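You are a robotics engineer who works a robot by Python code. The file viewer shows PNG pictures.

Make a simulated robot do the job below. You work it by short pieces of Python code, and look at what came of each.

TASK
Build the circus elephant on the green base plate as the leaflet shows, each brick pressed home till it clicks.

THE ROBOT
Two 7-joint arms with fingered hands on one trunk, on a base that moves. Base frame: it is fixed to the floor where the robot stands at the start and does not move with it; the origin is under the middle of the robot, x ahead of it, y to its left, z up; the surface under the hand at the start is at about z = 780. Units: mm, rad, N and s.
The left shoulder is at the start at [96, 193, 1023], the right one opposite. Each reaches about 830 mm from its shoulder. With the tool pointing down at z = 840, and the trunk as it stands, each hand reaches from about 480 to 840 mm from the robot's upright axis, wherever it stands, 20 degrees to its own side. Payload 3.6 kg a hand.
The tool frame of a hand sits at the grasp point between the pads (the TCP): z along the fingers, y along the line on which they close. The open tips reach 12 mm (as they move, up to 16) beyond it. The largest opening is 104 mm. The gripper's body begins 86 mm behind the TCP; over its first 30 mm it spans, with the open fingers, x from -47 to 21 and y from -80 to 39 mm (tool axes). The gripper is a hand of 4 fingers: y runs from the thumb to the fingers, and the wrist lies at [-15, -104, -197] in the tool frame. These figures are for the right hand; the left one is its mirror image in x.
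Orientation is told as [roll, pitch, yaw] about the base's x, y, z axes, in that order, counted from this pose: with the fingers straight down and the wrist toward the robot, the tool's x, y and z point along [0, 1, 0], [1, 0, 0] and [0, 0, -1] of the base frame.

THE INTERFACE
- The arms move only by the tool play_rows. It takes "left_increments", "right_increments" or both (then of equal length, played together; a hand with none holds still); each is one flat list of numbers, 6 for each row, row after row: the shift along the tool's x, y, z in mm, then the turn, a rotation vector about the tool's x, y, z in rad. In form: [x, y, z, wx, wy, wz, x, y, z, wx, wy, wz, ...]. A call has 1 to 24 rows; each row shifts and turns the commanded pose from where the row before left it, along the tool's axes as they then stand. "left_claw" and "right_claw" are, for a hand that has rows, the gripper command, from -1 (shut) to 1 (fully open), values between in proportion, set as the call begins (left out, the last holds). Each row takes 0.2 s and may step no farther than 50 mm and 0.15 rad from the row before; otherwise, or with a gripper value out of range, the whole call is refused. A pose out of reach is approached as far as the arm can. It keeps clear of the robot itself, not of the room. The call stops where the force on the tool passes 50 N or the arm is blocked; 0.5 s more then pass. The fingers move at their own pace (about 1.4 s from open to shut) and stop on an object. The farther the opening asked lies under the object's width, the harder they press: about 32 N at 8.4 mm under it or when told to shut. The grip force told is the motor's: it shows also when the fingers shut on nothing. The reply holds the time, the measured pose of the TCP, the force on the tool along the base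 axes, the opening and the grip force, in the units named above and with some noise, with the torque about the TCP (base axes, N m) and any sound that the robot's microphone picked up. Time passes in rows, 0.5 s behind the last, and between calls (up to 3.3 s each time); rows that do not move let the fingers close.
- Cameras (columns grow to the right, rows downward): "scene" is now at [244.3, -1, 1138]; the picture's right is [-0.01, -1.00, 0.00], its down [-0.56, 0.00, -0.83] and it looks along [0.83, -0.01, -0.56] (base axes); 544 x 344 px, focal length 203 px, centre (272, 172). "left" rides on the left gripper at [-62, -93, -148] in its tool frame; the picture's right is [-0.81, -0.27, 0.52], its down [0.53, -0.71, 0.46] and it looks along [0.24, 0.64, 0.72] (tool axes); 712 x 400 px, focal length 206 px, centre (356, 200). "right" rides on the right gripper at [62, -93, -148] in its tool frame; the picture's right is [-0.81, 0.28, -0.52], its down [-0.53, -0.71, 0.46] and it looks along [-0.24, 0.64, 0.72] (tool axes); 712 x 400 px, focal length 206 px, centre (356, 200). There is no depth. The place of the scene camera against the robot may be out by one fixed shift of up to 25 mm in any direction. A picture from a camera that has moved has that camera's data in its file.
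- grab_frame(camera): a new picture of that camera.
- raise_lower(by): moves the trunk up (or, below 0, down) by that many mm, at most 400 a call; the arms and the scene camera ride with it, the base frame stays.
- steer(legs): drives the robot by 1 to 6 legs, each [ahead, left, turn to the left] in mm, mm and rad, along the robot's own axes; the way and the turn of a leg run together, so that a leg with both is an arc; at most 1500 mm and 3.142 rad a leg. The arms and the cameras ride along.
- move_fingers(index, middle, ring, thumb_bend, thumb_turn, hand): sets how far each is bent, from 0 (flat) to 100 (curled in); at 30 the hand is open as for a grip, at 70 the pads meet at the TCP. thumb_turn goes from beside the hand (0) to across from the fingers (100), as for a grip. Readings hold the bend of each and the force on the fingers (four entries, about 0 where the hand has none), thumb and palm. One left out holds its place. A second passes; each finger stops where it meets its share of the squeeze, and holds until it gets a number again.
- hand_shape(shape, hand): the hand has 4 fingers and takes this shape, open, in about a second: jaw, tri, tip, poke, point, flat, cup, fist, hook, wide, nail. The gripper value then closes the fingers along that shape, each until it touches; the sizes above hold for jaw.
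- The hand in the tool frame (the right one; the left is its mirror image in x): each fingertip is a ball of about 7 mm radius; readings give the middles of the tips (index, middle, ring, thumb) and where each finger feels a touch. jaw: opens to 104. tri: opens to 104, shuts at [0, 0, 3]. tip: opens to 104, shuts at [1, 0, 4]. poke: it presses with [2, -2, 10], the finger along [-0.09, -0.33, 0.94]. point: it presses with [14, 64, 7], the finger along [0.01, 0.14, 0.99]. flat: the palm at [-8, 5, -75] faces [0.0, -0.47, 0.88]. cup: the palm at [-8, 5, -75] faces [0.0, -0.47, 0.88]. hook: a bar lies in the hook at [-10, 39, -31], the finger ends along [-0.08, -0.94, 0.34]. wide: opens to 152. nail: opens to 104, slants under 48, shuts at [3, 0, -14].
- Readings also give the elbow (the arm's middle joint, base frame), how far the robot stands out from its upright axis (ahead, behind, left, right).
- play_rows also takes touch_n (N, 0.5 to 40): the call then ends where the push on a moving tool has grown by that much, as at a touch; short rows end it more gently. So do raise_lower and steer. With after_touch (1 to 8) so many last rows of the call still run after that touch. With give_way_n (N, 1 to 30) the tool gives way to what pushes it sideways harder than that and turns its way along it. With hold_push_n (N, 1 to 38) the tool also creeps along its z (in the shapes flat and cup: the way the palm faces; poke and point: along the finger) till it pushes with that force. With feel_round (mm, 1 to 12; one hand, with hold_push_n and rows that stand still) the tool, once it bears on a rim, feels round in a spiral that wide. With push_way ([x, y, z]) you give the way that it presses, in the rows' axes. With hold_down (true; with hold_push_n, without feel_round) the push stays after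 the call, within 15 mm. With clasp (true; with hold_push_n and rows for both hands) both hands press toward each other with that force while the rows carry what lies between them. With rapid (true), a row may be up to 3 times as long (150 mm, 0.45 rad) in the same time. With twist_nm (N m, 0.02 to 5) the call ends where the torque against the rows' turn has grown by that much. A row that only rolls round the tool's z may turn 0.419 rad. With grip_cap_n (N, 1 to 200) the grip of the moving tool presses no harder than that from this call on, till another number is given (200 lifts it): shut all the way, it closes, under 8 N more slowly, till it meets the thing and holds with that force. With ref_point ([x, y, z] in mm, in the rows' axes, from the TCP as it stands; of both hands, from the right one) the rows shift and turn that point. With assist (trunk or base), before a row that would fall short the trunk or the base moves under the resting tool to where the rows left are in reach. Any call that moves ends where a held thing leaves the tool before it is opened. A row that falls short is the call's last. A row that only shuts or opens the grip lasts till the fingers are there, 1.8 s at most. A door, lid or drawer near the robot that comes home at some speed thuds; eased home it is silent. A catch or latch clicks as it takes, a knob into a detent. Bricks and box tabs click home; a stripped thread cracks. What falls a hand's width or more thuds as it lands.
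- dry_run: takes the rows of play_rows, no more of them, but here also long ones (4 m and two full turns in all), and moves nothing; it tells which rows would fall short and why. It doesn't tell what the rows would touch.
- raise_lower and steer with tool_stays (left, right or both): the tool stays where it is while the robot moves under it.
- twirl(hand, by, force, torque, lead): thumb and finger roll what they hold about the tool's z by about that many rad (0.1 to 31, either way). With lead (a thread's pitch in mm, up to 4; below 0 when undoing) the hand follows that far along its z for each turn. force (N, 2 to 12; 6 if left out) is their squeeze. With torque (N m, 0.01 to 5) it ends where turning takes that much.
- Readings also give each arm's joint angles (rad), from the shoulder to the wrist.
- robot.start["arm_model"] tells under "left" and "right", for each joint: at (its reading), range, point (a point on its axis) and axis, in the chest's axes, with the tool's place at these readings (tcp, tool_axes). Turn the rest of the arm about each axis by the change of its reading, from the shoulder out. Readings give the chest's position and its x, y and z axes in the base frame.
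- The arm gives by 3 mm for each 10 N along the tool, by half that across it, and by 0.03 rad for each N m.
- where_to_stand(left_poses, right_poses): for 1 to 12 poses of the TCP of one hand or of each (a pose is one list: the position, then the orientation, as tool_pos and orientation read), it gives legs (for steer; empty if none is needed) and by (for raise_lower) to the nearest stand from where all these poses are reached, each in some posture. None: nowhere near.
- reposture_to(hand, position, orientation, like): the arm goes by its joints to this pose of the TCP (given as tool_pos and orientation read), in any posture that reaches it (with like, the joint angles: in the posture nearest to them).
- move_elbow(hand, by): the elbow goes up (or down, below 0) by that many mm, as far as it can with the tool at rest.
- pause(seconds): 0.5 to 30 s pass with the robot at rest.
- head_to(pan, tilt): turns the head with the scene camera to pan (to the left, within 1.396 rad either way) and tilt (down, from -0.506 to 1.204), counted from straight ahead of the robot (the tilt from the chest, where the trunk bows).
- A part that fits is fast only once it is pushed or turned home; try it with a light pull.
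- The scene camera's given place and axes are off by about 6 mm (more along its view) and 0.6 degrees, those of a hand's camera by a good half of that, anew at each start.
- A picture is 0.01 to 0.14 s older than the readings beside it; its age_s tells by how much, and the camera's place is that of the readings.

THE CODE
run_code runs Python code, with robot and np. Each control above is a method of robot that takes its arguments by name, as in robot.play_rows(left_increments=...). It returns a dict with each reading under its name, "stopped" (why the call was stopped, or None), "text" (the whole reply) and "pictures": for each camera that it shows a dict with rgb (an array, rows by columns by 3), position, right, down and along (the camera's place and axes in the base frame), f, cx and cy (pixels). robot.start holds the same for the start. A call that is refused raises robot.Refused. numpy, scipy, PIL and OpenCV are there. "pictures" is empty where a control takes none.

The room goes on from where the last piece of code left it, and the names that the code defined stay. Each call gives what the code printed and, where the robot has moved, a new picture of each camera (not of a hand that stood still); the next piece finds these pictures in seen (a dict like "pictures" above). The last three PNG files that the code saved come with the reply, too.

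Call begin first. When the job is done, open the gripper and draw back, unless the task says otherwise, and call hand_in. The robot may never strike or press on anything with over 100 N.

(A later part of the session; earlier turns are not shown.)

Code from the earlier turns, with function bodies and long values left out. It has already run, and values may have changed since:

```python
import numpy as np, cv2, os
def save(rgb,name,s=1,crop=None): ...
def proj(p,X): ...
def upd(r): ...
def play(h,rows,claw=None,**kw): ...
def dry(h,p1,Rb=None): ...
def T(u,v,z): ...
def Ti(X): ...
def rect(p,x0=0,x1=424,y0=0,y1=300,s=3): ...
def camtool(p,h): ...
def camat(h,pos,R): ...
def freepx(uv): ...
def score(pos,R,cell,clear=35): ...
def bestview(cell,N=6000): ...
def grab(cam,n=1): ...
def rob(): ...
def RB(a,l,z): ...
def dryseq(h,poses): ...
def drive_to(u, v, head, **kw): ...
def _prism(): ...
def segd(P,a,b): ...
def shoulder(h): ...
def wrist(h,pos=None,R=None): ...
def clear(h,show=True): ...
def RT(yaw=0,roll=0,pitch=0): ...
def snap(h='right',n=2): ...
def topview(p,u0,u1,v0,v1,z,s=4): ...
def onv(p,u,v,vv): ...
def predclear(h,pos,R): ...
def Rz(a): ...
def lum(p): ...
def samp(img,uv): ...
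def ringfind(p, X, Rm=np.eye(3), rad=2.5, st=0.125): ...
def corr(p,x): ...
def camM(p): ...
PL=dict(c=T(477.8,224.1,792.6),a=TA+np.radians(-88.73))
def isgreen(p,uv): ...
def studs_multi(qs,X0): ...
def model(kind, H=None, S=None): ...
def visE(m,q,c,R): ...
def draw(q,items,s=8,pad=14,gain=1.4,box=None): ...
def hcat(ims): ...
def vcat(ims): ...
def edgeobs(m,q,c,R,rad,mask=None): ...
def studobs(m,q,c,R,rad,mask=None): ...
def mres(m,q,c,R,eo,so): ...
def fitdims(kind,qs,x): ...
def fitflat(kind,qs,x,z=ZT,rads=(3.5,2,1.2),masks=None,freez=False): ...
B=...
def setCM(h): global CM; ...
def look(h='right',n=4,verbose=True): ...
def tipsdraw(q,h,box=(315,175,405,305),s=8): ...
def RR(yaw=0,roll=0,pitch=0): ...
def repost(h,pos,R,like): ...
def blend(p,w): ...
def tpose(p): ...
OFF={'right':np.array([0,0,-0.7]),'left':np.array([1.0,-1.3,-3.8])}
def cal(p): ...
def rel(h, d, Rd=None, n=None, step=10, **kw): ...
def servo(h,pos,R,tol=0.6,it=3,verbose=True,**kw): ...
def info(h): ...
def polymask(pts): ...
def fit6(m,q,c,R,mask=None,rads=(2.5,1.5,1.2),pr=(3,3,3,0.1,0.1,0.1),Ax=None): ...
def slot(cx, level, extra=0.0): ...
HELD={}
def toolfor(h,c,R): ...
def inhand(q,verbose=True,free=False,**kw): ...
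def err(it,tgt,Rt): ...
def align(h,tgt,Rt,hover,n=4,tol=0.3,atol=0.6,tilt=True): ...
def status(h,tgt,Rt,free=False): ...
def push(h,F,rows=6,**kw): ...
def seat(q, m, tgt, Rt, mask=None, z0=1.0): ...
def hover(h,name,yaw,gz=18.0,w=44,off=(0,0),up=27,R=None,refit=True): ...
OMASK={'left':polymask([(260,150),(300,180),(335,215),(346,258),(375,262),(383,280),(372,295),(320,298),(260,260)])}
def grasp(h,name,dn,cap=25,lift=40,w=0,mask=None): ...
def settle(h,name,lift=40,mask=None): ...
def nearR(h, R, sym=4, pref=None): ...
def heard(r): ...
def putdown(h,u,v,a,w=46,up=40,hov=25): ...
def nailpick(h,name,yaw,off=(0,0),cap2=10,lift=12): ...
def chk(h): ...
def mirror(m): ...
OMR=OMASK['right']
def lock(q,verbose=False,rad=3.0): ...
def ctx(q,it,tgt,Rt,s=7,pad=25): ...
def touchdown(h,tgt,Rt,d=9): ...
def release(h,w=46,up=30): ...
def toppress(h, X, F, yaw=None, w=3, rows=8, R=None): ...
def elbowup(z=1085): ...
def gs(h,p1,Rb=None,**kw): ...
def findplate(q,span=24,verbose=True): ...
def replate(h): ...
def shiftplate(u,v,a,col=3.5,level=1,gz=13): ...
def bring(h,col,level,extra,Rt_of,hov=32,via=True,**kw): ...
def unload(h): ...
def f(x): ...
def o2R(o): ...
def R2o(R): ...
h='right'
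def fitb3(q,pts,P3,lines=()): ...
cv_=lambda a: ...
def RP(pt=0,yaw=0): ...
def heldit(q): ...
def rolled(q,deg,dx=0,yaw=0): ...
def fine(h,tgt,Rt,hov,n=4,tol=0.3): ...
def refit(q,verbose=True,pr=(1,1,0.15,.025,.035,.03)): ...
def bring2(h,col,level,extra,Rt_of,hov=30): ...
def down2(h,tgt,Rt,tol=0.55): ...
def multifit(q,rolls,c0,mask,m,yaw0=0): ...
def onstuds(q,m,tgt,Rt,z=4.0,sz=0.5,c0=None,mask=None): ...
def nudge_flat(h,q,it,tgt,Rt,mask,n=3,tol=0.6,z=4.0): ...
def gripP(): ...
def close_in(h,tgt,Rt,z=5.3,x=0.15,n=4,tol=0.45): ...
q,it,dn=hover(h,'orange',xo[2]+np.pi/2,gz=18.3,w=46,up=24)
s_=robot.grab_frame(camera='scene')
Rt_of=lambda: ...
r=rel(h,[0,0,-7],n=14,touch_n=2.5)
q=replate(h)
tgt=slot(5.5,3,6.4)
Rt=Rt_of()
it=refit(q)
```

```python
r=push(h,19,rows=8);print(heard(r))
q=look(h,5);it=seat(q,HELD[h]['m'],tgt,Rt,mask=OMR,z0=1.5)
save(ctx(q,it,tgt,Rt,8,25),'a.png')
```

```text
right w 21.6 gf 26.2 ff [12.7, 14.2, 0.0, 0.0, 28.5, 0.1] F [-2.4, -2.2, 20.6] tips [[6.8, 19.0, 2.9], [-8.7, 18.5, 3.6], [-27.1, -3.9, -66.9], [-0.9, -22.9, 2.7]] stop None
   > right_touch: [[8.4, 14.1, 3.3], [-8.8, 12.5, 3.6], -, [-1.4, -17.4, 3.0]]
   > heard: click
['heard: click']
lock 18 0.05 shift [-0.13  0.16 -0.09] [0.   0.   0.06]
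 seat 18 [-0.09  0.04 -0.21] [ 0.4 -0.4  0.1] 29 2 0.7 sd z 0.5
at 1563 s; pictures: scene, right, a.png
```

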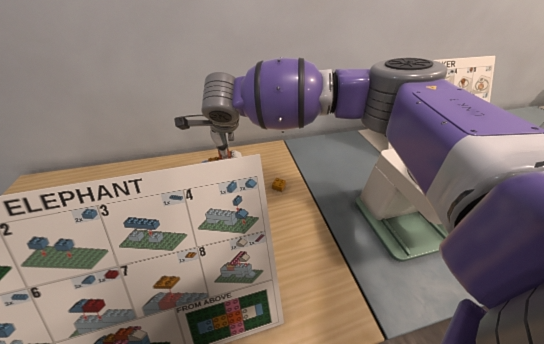

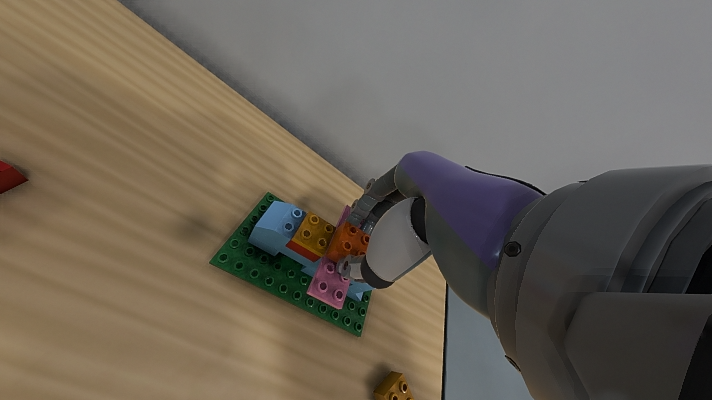

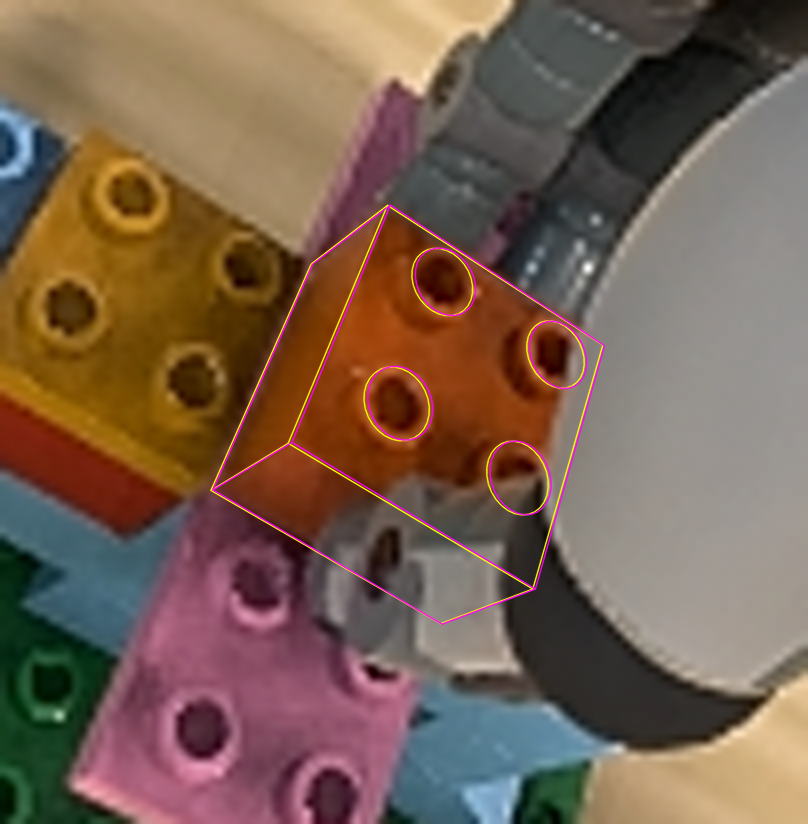

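```python
release(h,44,42)
r=gs(h,T(490,90,905)+OFF[h],RT(0.0));r=gs(h,T(470,75,850)+OFF[h],RT(0.0))
q=replate(h);Ra_=Rz(PL['a'])
parts=[('2x2',(2,2,'H'),slot(1.5,0),Ra_),('2x2',(2,2,'H'),slot(5.5,0),Ra_),('2x6',(6,2,'H'),slot(3.5,1),Ra_),('trunk','slope',slot(8.5,0),Ra_),('1x2',(2,1,'H'),slot(8,1),Rz(PL['a']+np.pi/2)),('2x4',(4,2,'H'),slot(6.5,2),Ra_),('tail','slope',slot(1.5,2),Rz(PL['a']+np.pi)),('red',(2,2,'H'),slot(3.5,2),Ra_),('yp',(2,2,'P'),slot(3.5,3),Ra_),('pink',(6,2,'P'),slot(5.5,3),Rz(PL['a']+np.pi/2)),('white','slope',slot(7.5,3),Ra_),('orange',(2,2,'H'),slot(5.5,3,6.4),Ra_)]
for n_,k_,t_,R_ in parts[-6:]:
    print(n_,end='');seat(q,model(k_),t_,R_,mask=OMR)
q=look(h,8,False)
uv=proj(q,np.array([slot(c,l)+Ra_@[0,y,0] for c in(-0.5,10.5) for l in(0,4) for y in(-48,48)]));bx=tuple(int(v) for v in (max(0,uv[:,0].min()-5),max(0,uv[:,1].min()-10),uv[:,0].max()+5,uv[:,1].max()+10))
save(q['rgb'],'a.png',5,crop=bx)
for n_ in('red24','yb'):
    try: x4,it=fitflat(B[n_][0],[q],B[n_][1],masks=[OMASK[h]]);print(n_,B[n_][1],x4)
    except Exception as e: print(n_,e)
```

```text
unloaded [ 1.1 -0.2  3.4]
 released [] [] [-0.3, -0.6, 0.0]
sh [ -47.   55. 1102.] el [ 195. -145. 1105.] wr [ 385.   75. 1100.] tcp [488.8  89.  903. ] {'leaf': [254, 183, 188, 170], 'mix': [174, 174, 244, 306]}
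sh [ -47.   55. 1102.] el [ 181. -159. 1090.] wr [ 364.   60. 1046.] tcp [468.7  75.2 849.4] {'leaf': [259, 170, 171, 152], 'mix': [160, 148, 206, 270]}
plate 23 [470.   223.21 792.6 ] -87.81
tail seat 23 [-0.05 -0.04  0.95] [ 0.7  0.9 -0. ] 39 2 0.71 sd z 0.18
red seat 23 [0.01 0.03 1.61] [1.1 2.  0.3] 34 0 0.62 sd z 0.38
yp seat 23 [-0.12 -0.09  0.27] [0.2 0.6 0.1] 26 4 0.78 sd z 0.18
pink seat 23 [-0.16 -0.03  0.23] [ 0.1 -0.9  0.2] 67 7 1.36 sd z 0.2
white seat 23 [-0.02  0.11  0.24] [ 0.6 -0.6  0.1] 48 2 0.71 sd z 0.28
orange seat 23 [-0.03  0.07  0.19] [ 0.6 -0.6  0.1] 43 4 0.79 sd z 0.21
red24 [378.19 462.4    0.05] [378.19 462.4    0.05 781.7 ]
yb [391.92  76.18   0.9 ] [391.18  75.32   0.9  781.7 ]
at 1576 s; pictures: scene, right, a.png
```

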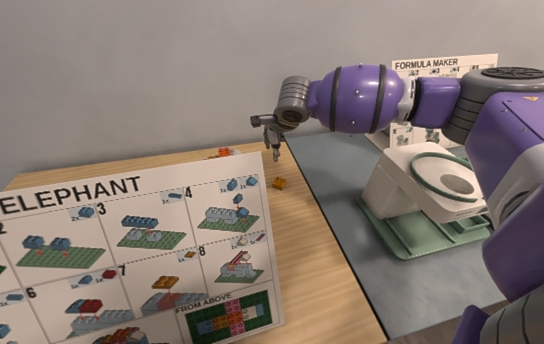

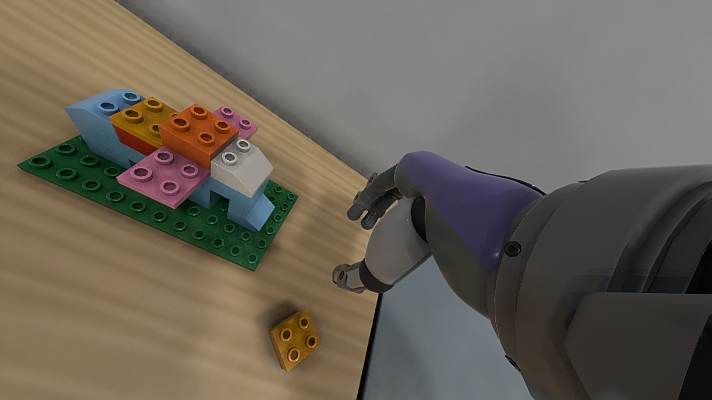

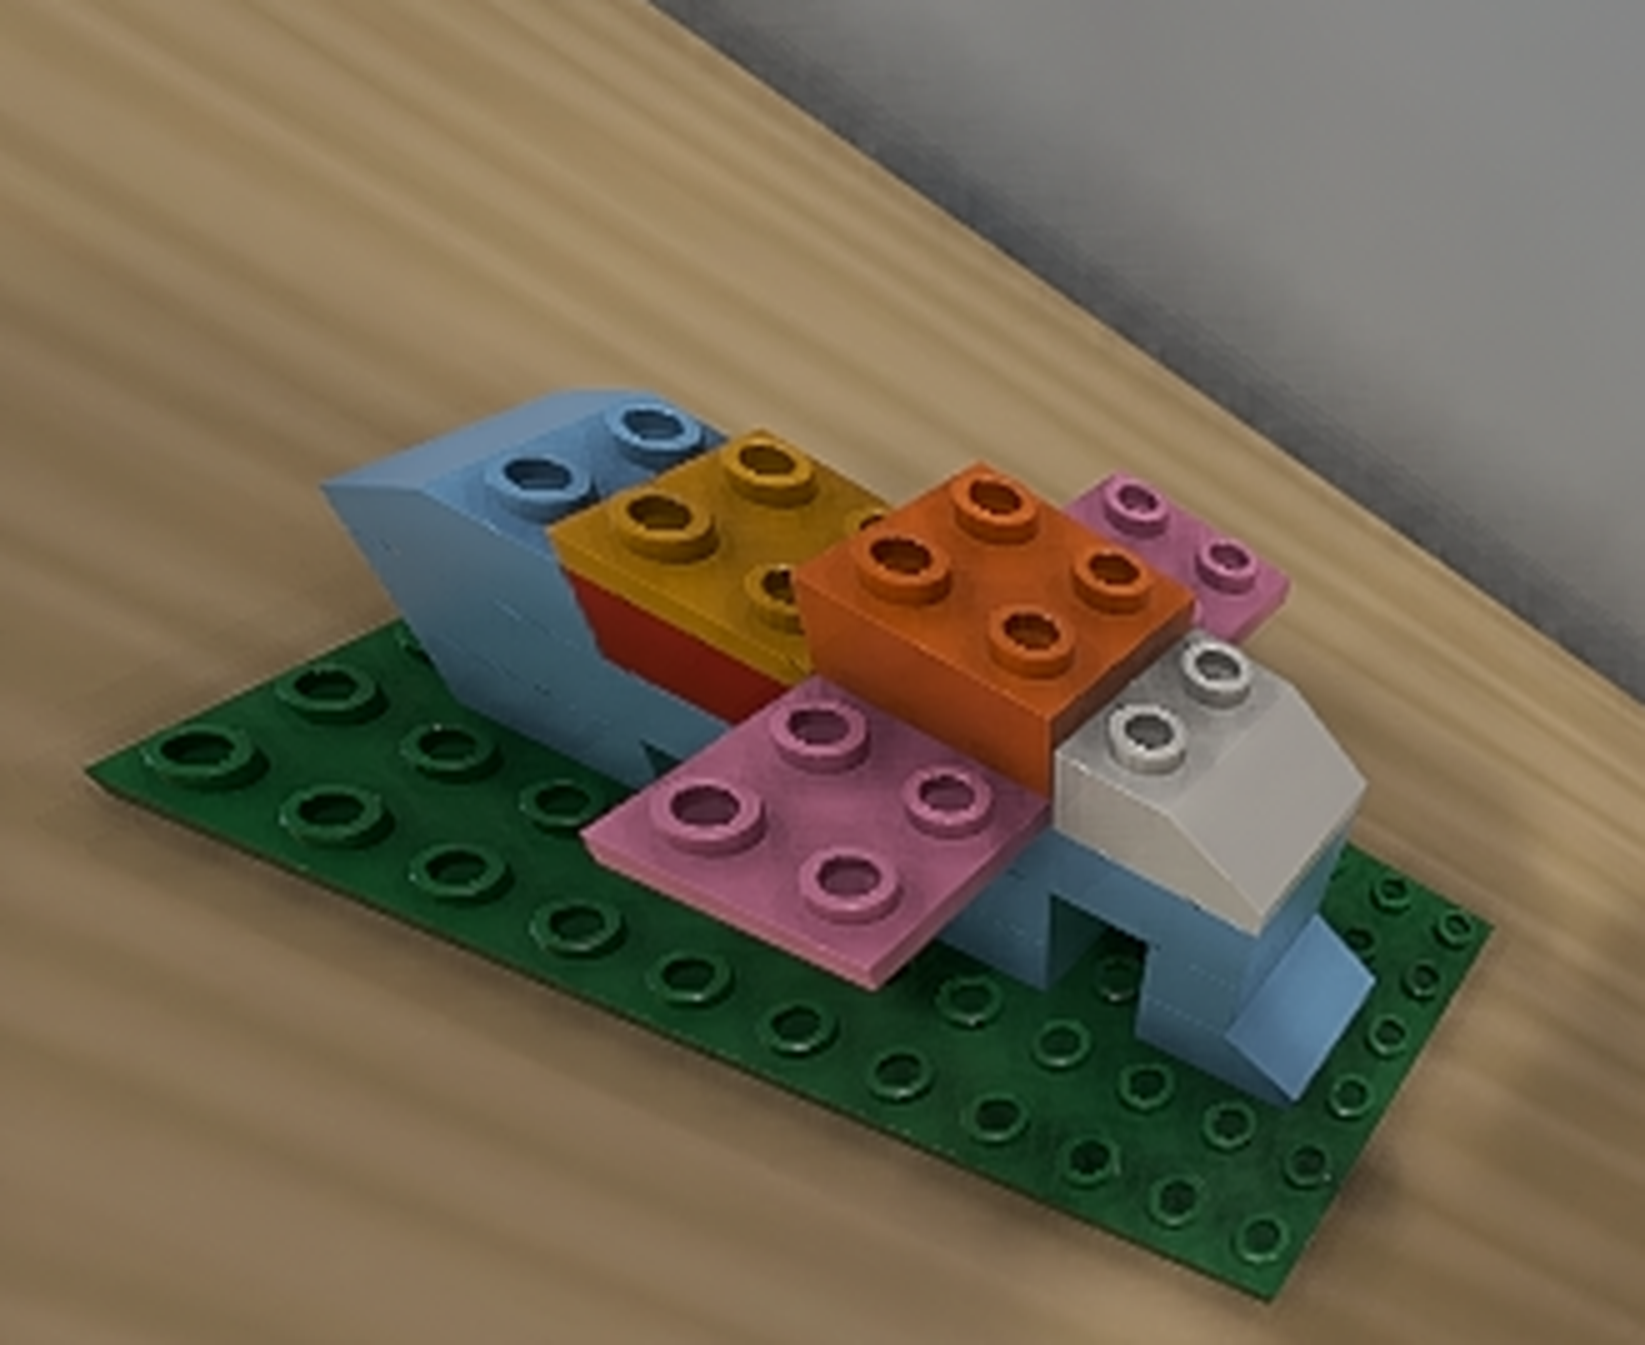

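```python
r=gs(h,T(440,30,850)+OFF[h],RT(0.0));r=gs(h,T(345,35,825)+OFF[h],RT(0.15))
q=look(h,8)
uv=proj(q,np.array([slot(c,l)+Ra_@[0,y,0] for c in(-0.5,10.5) for l in(0,4.5) for y in(-48,48)]));bx=tuple(int(v) for v in (max(0,uv[:,0].min()-5),max(0,uv[:,1].min()-5),uv[:,0].max()+5,uv[:,1].max()+10))
save(np.clip(q['rgb']*1.5,0,255).astype(np.uint8),'a.png',6,crop=bx)
```

```text
sh [ -46.   55. 1102.] el [ 142. -196. 1092.] wr [ 335.   14. 1044.] tcp [439.6  30.1 847.7] {'leaf': [273, 180, 180, 137], 'mix': [162, 140, 154, 221]}
sh [ -46.   55. 1102.] el [  89. -230. 1102.] wr [ 241.    5. 1022.] tcp [342.2  35.2 825.3] {'leaf': [280, 154, 147, 79], 'mix': [173, 125, 132, 203]}
lock 18 0.08 shift [ 0.6  -1.25  0.09] [ 0.06 -0.   -0.11]
at 1580 s; pictures: scene, right, a.png
```

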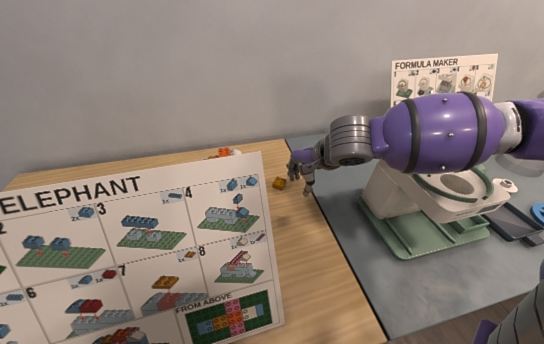

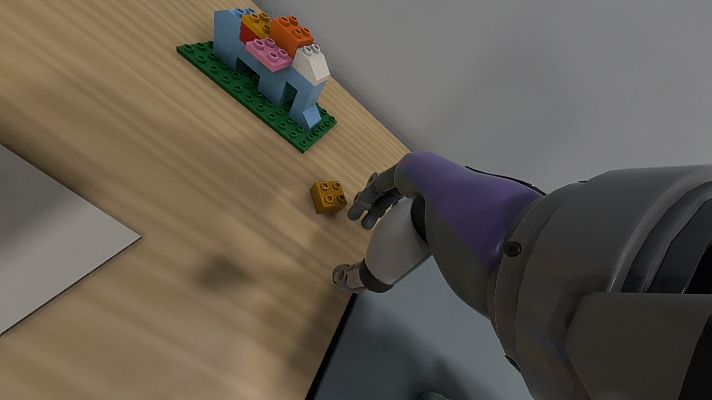

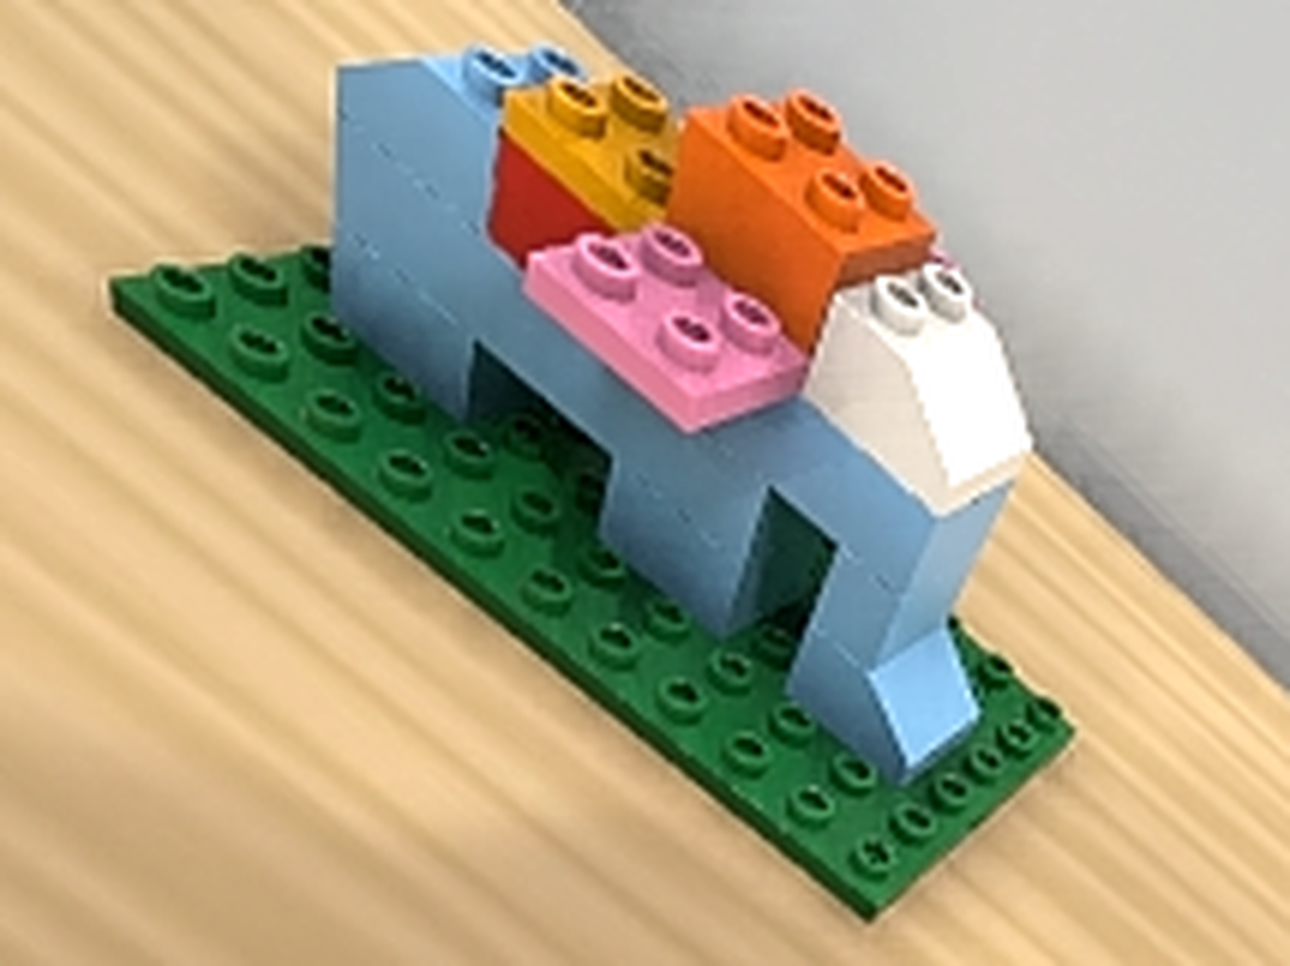

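```python
r=gs(h,T(400,30,880)+OFF[h],RT(0.15));r=gs(h,T(400,20,980)+OFF[h],RT(0.15))
r=upd(robot.play_rows(right_increments=[0]*36,left_increments=[0]*36,right_claw=1,left_claw=1));print(r['left_width'],r['right_width'],r['left_wrist_force'],r['right_wrist_force'],heard(r))
q=look(h,6)
for n_ in('red24','yb'):
    x4,it=fitflat(B[n_][0],[q],B[n_][1],masks=[OMASK[h]]);print(n_,B[n_][1],x4,proj(q,it[1]))
r=upd(robot.head_to(pan=-0.15,tilt=1.0))
ims=[robot.grab_frame(camera='scene')['pictures']['scene']['rgb'].astype(float) for i in range(5)]
save(np.mean(ims,0).astype(np.uint8),'b.png',4,crop=(130,30,430,310));save(q['rgb'],'a.png',2)
```

```text
sh [ -47.   55. 1102.] el [ 108. -219. 1102.] wr [ 302.   -2. 1077.] tcp [402.5  27.3 880. ] {'leaf': [279, 179, 179, 109], 'mix': [171, 159, 142, 215]}
sh [ -47.   55. 1102.] el [ 107. -217. 1112.] wr [ 298.  -11. 1178.] tcp [398.5  18.8 981.2] {'leaf': [280, 225, 199, 140], 'mix': [181, 181, 167, 270]}
103.9 102.1 [-0.1, 0.0, 1.8] [-1.0, 0.6, 0.6] []
lock 14 0.06 shift [-0.46 -0.8   0.18] [ 0.    0.02 -0.12]
red24 [378.19 462.4    0.05] [377.66 461.69   0.03 781.7 ] [[-12.36  83.49]]
yb [391.92  76.18   0.9 ] [390.85  75.05   0.9  781.7 ] [[256.54 262.14]]
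at 1587 s; pictures: scene, right, left, b.png, a.png
```

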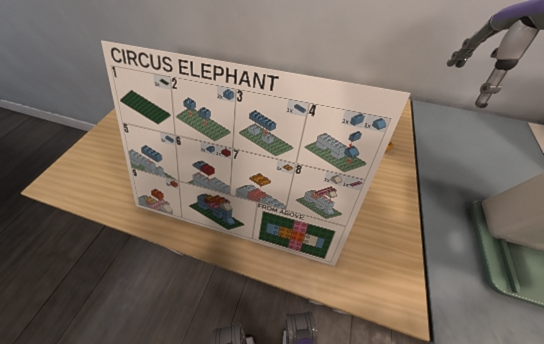

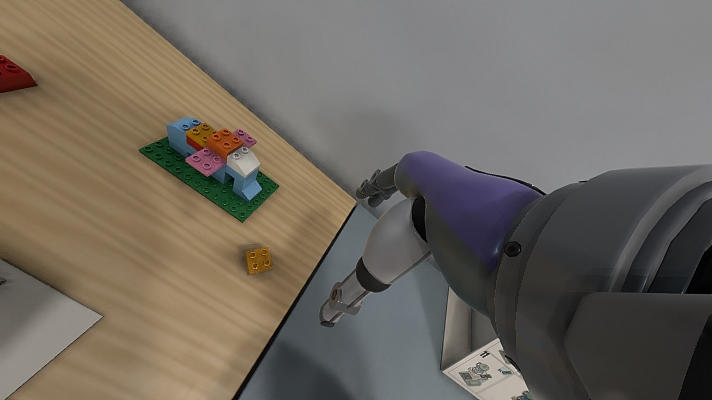

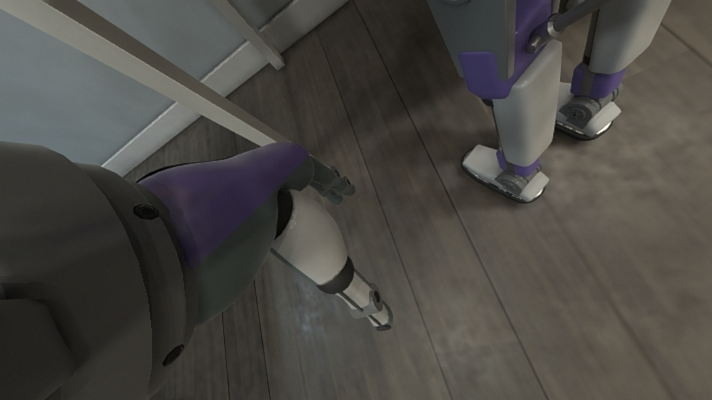

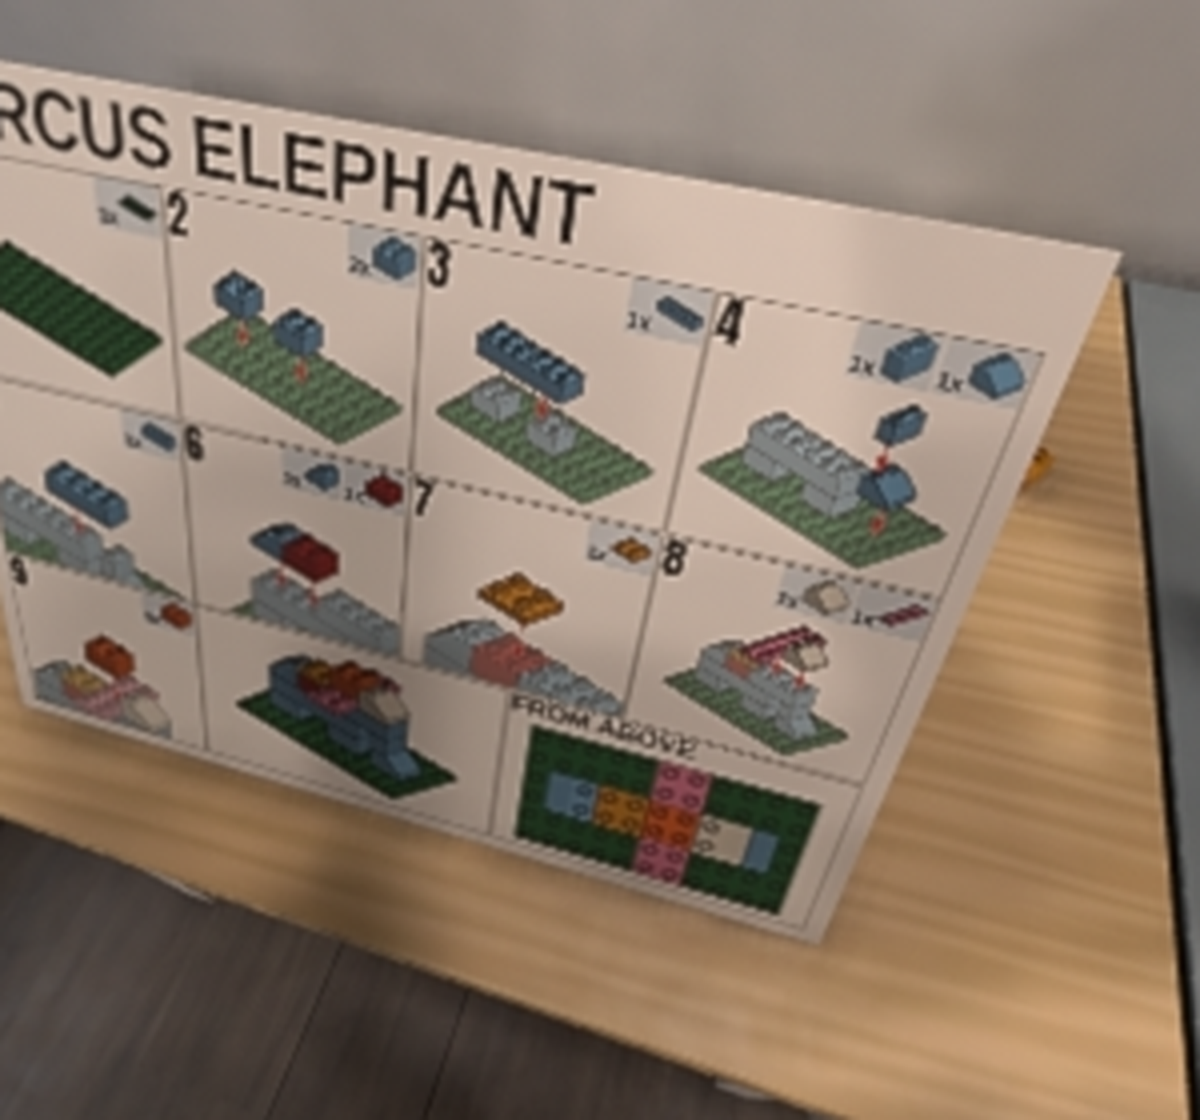

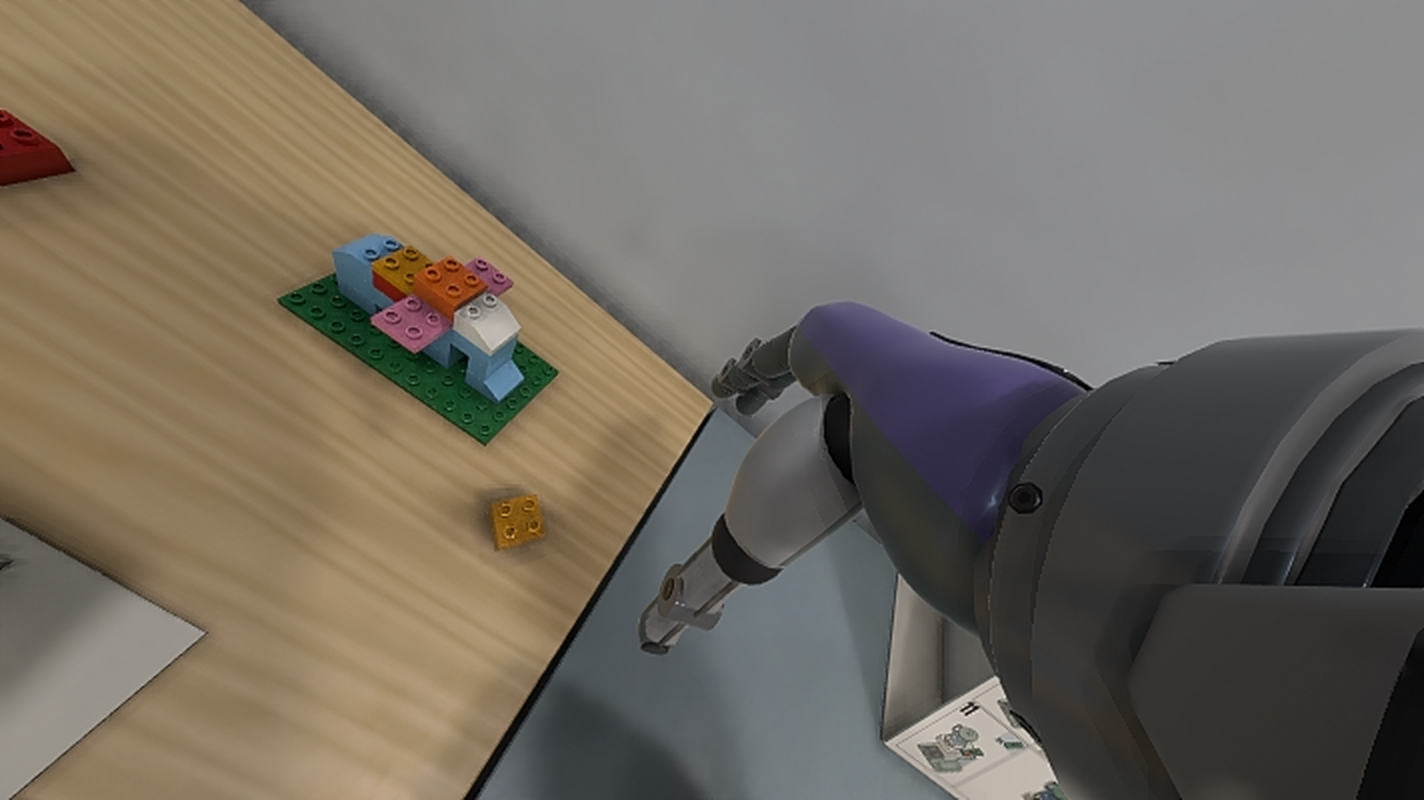

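Request:
hand_in()

```text
Handed in.
```

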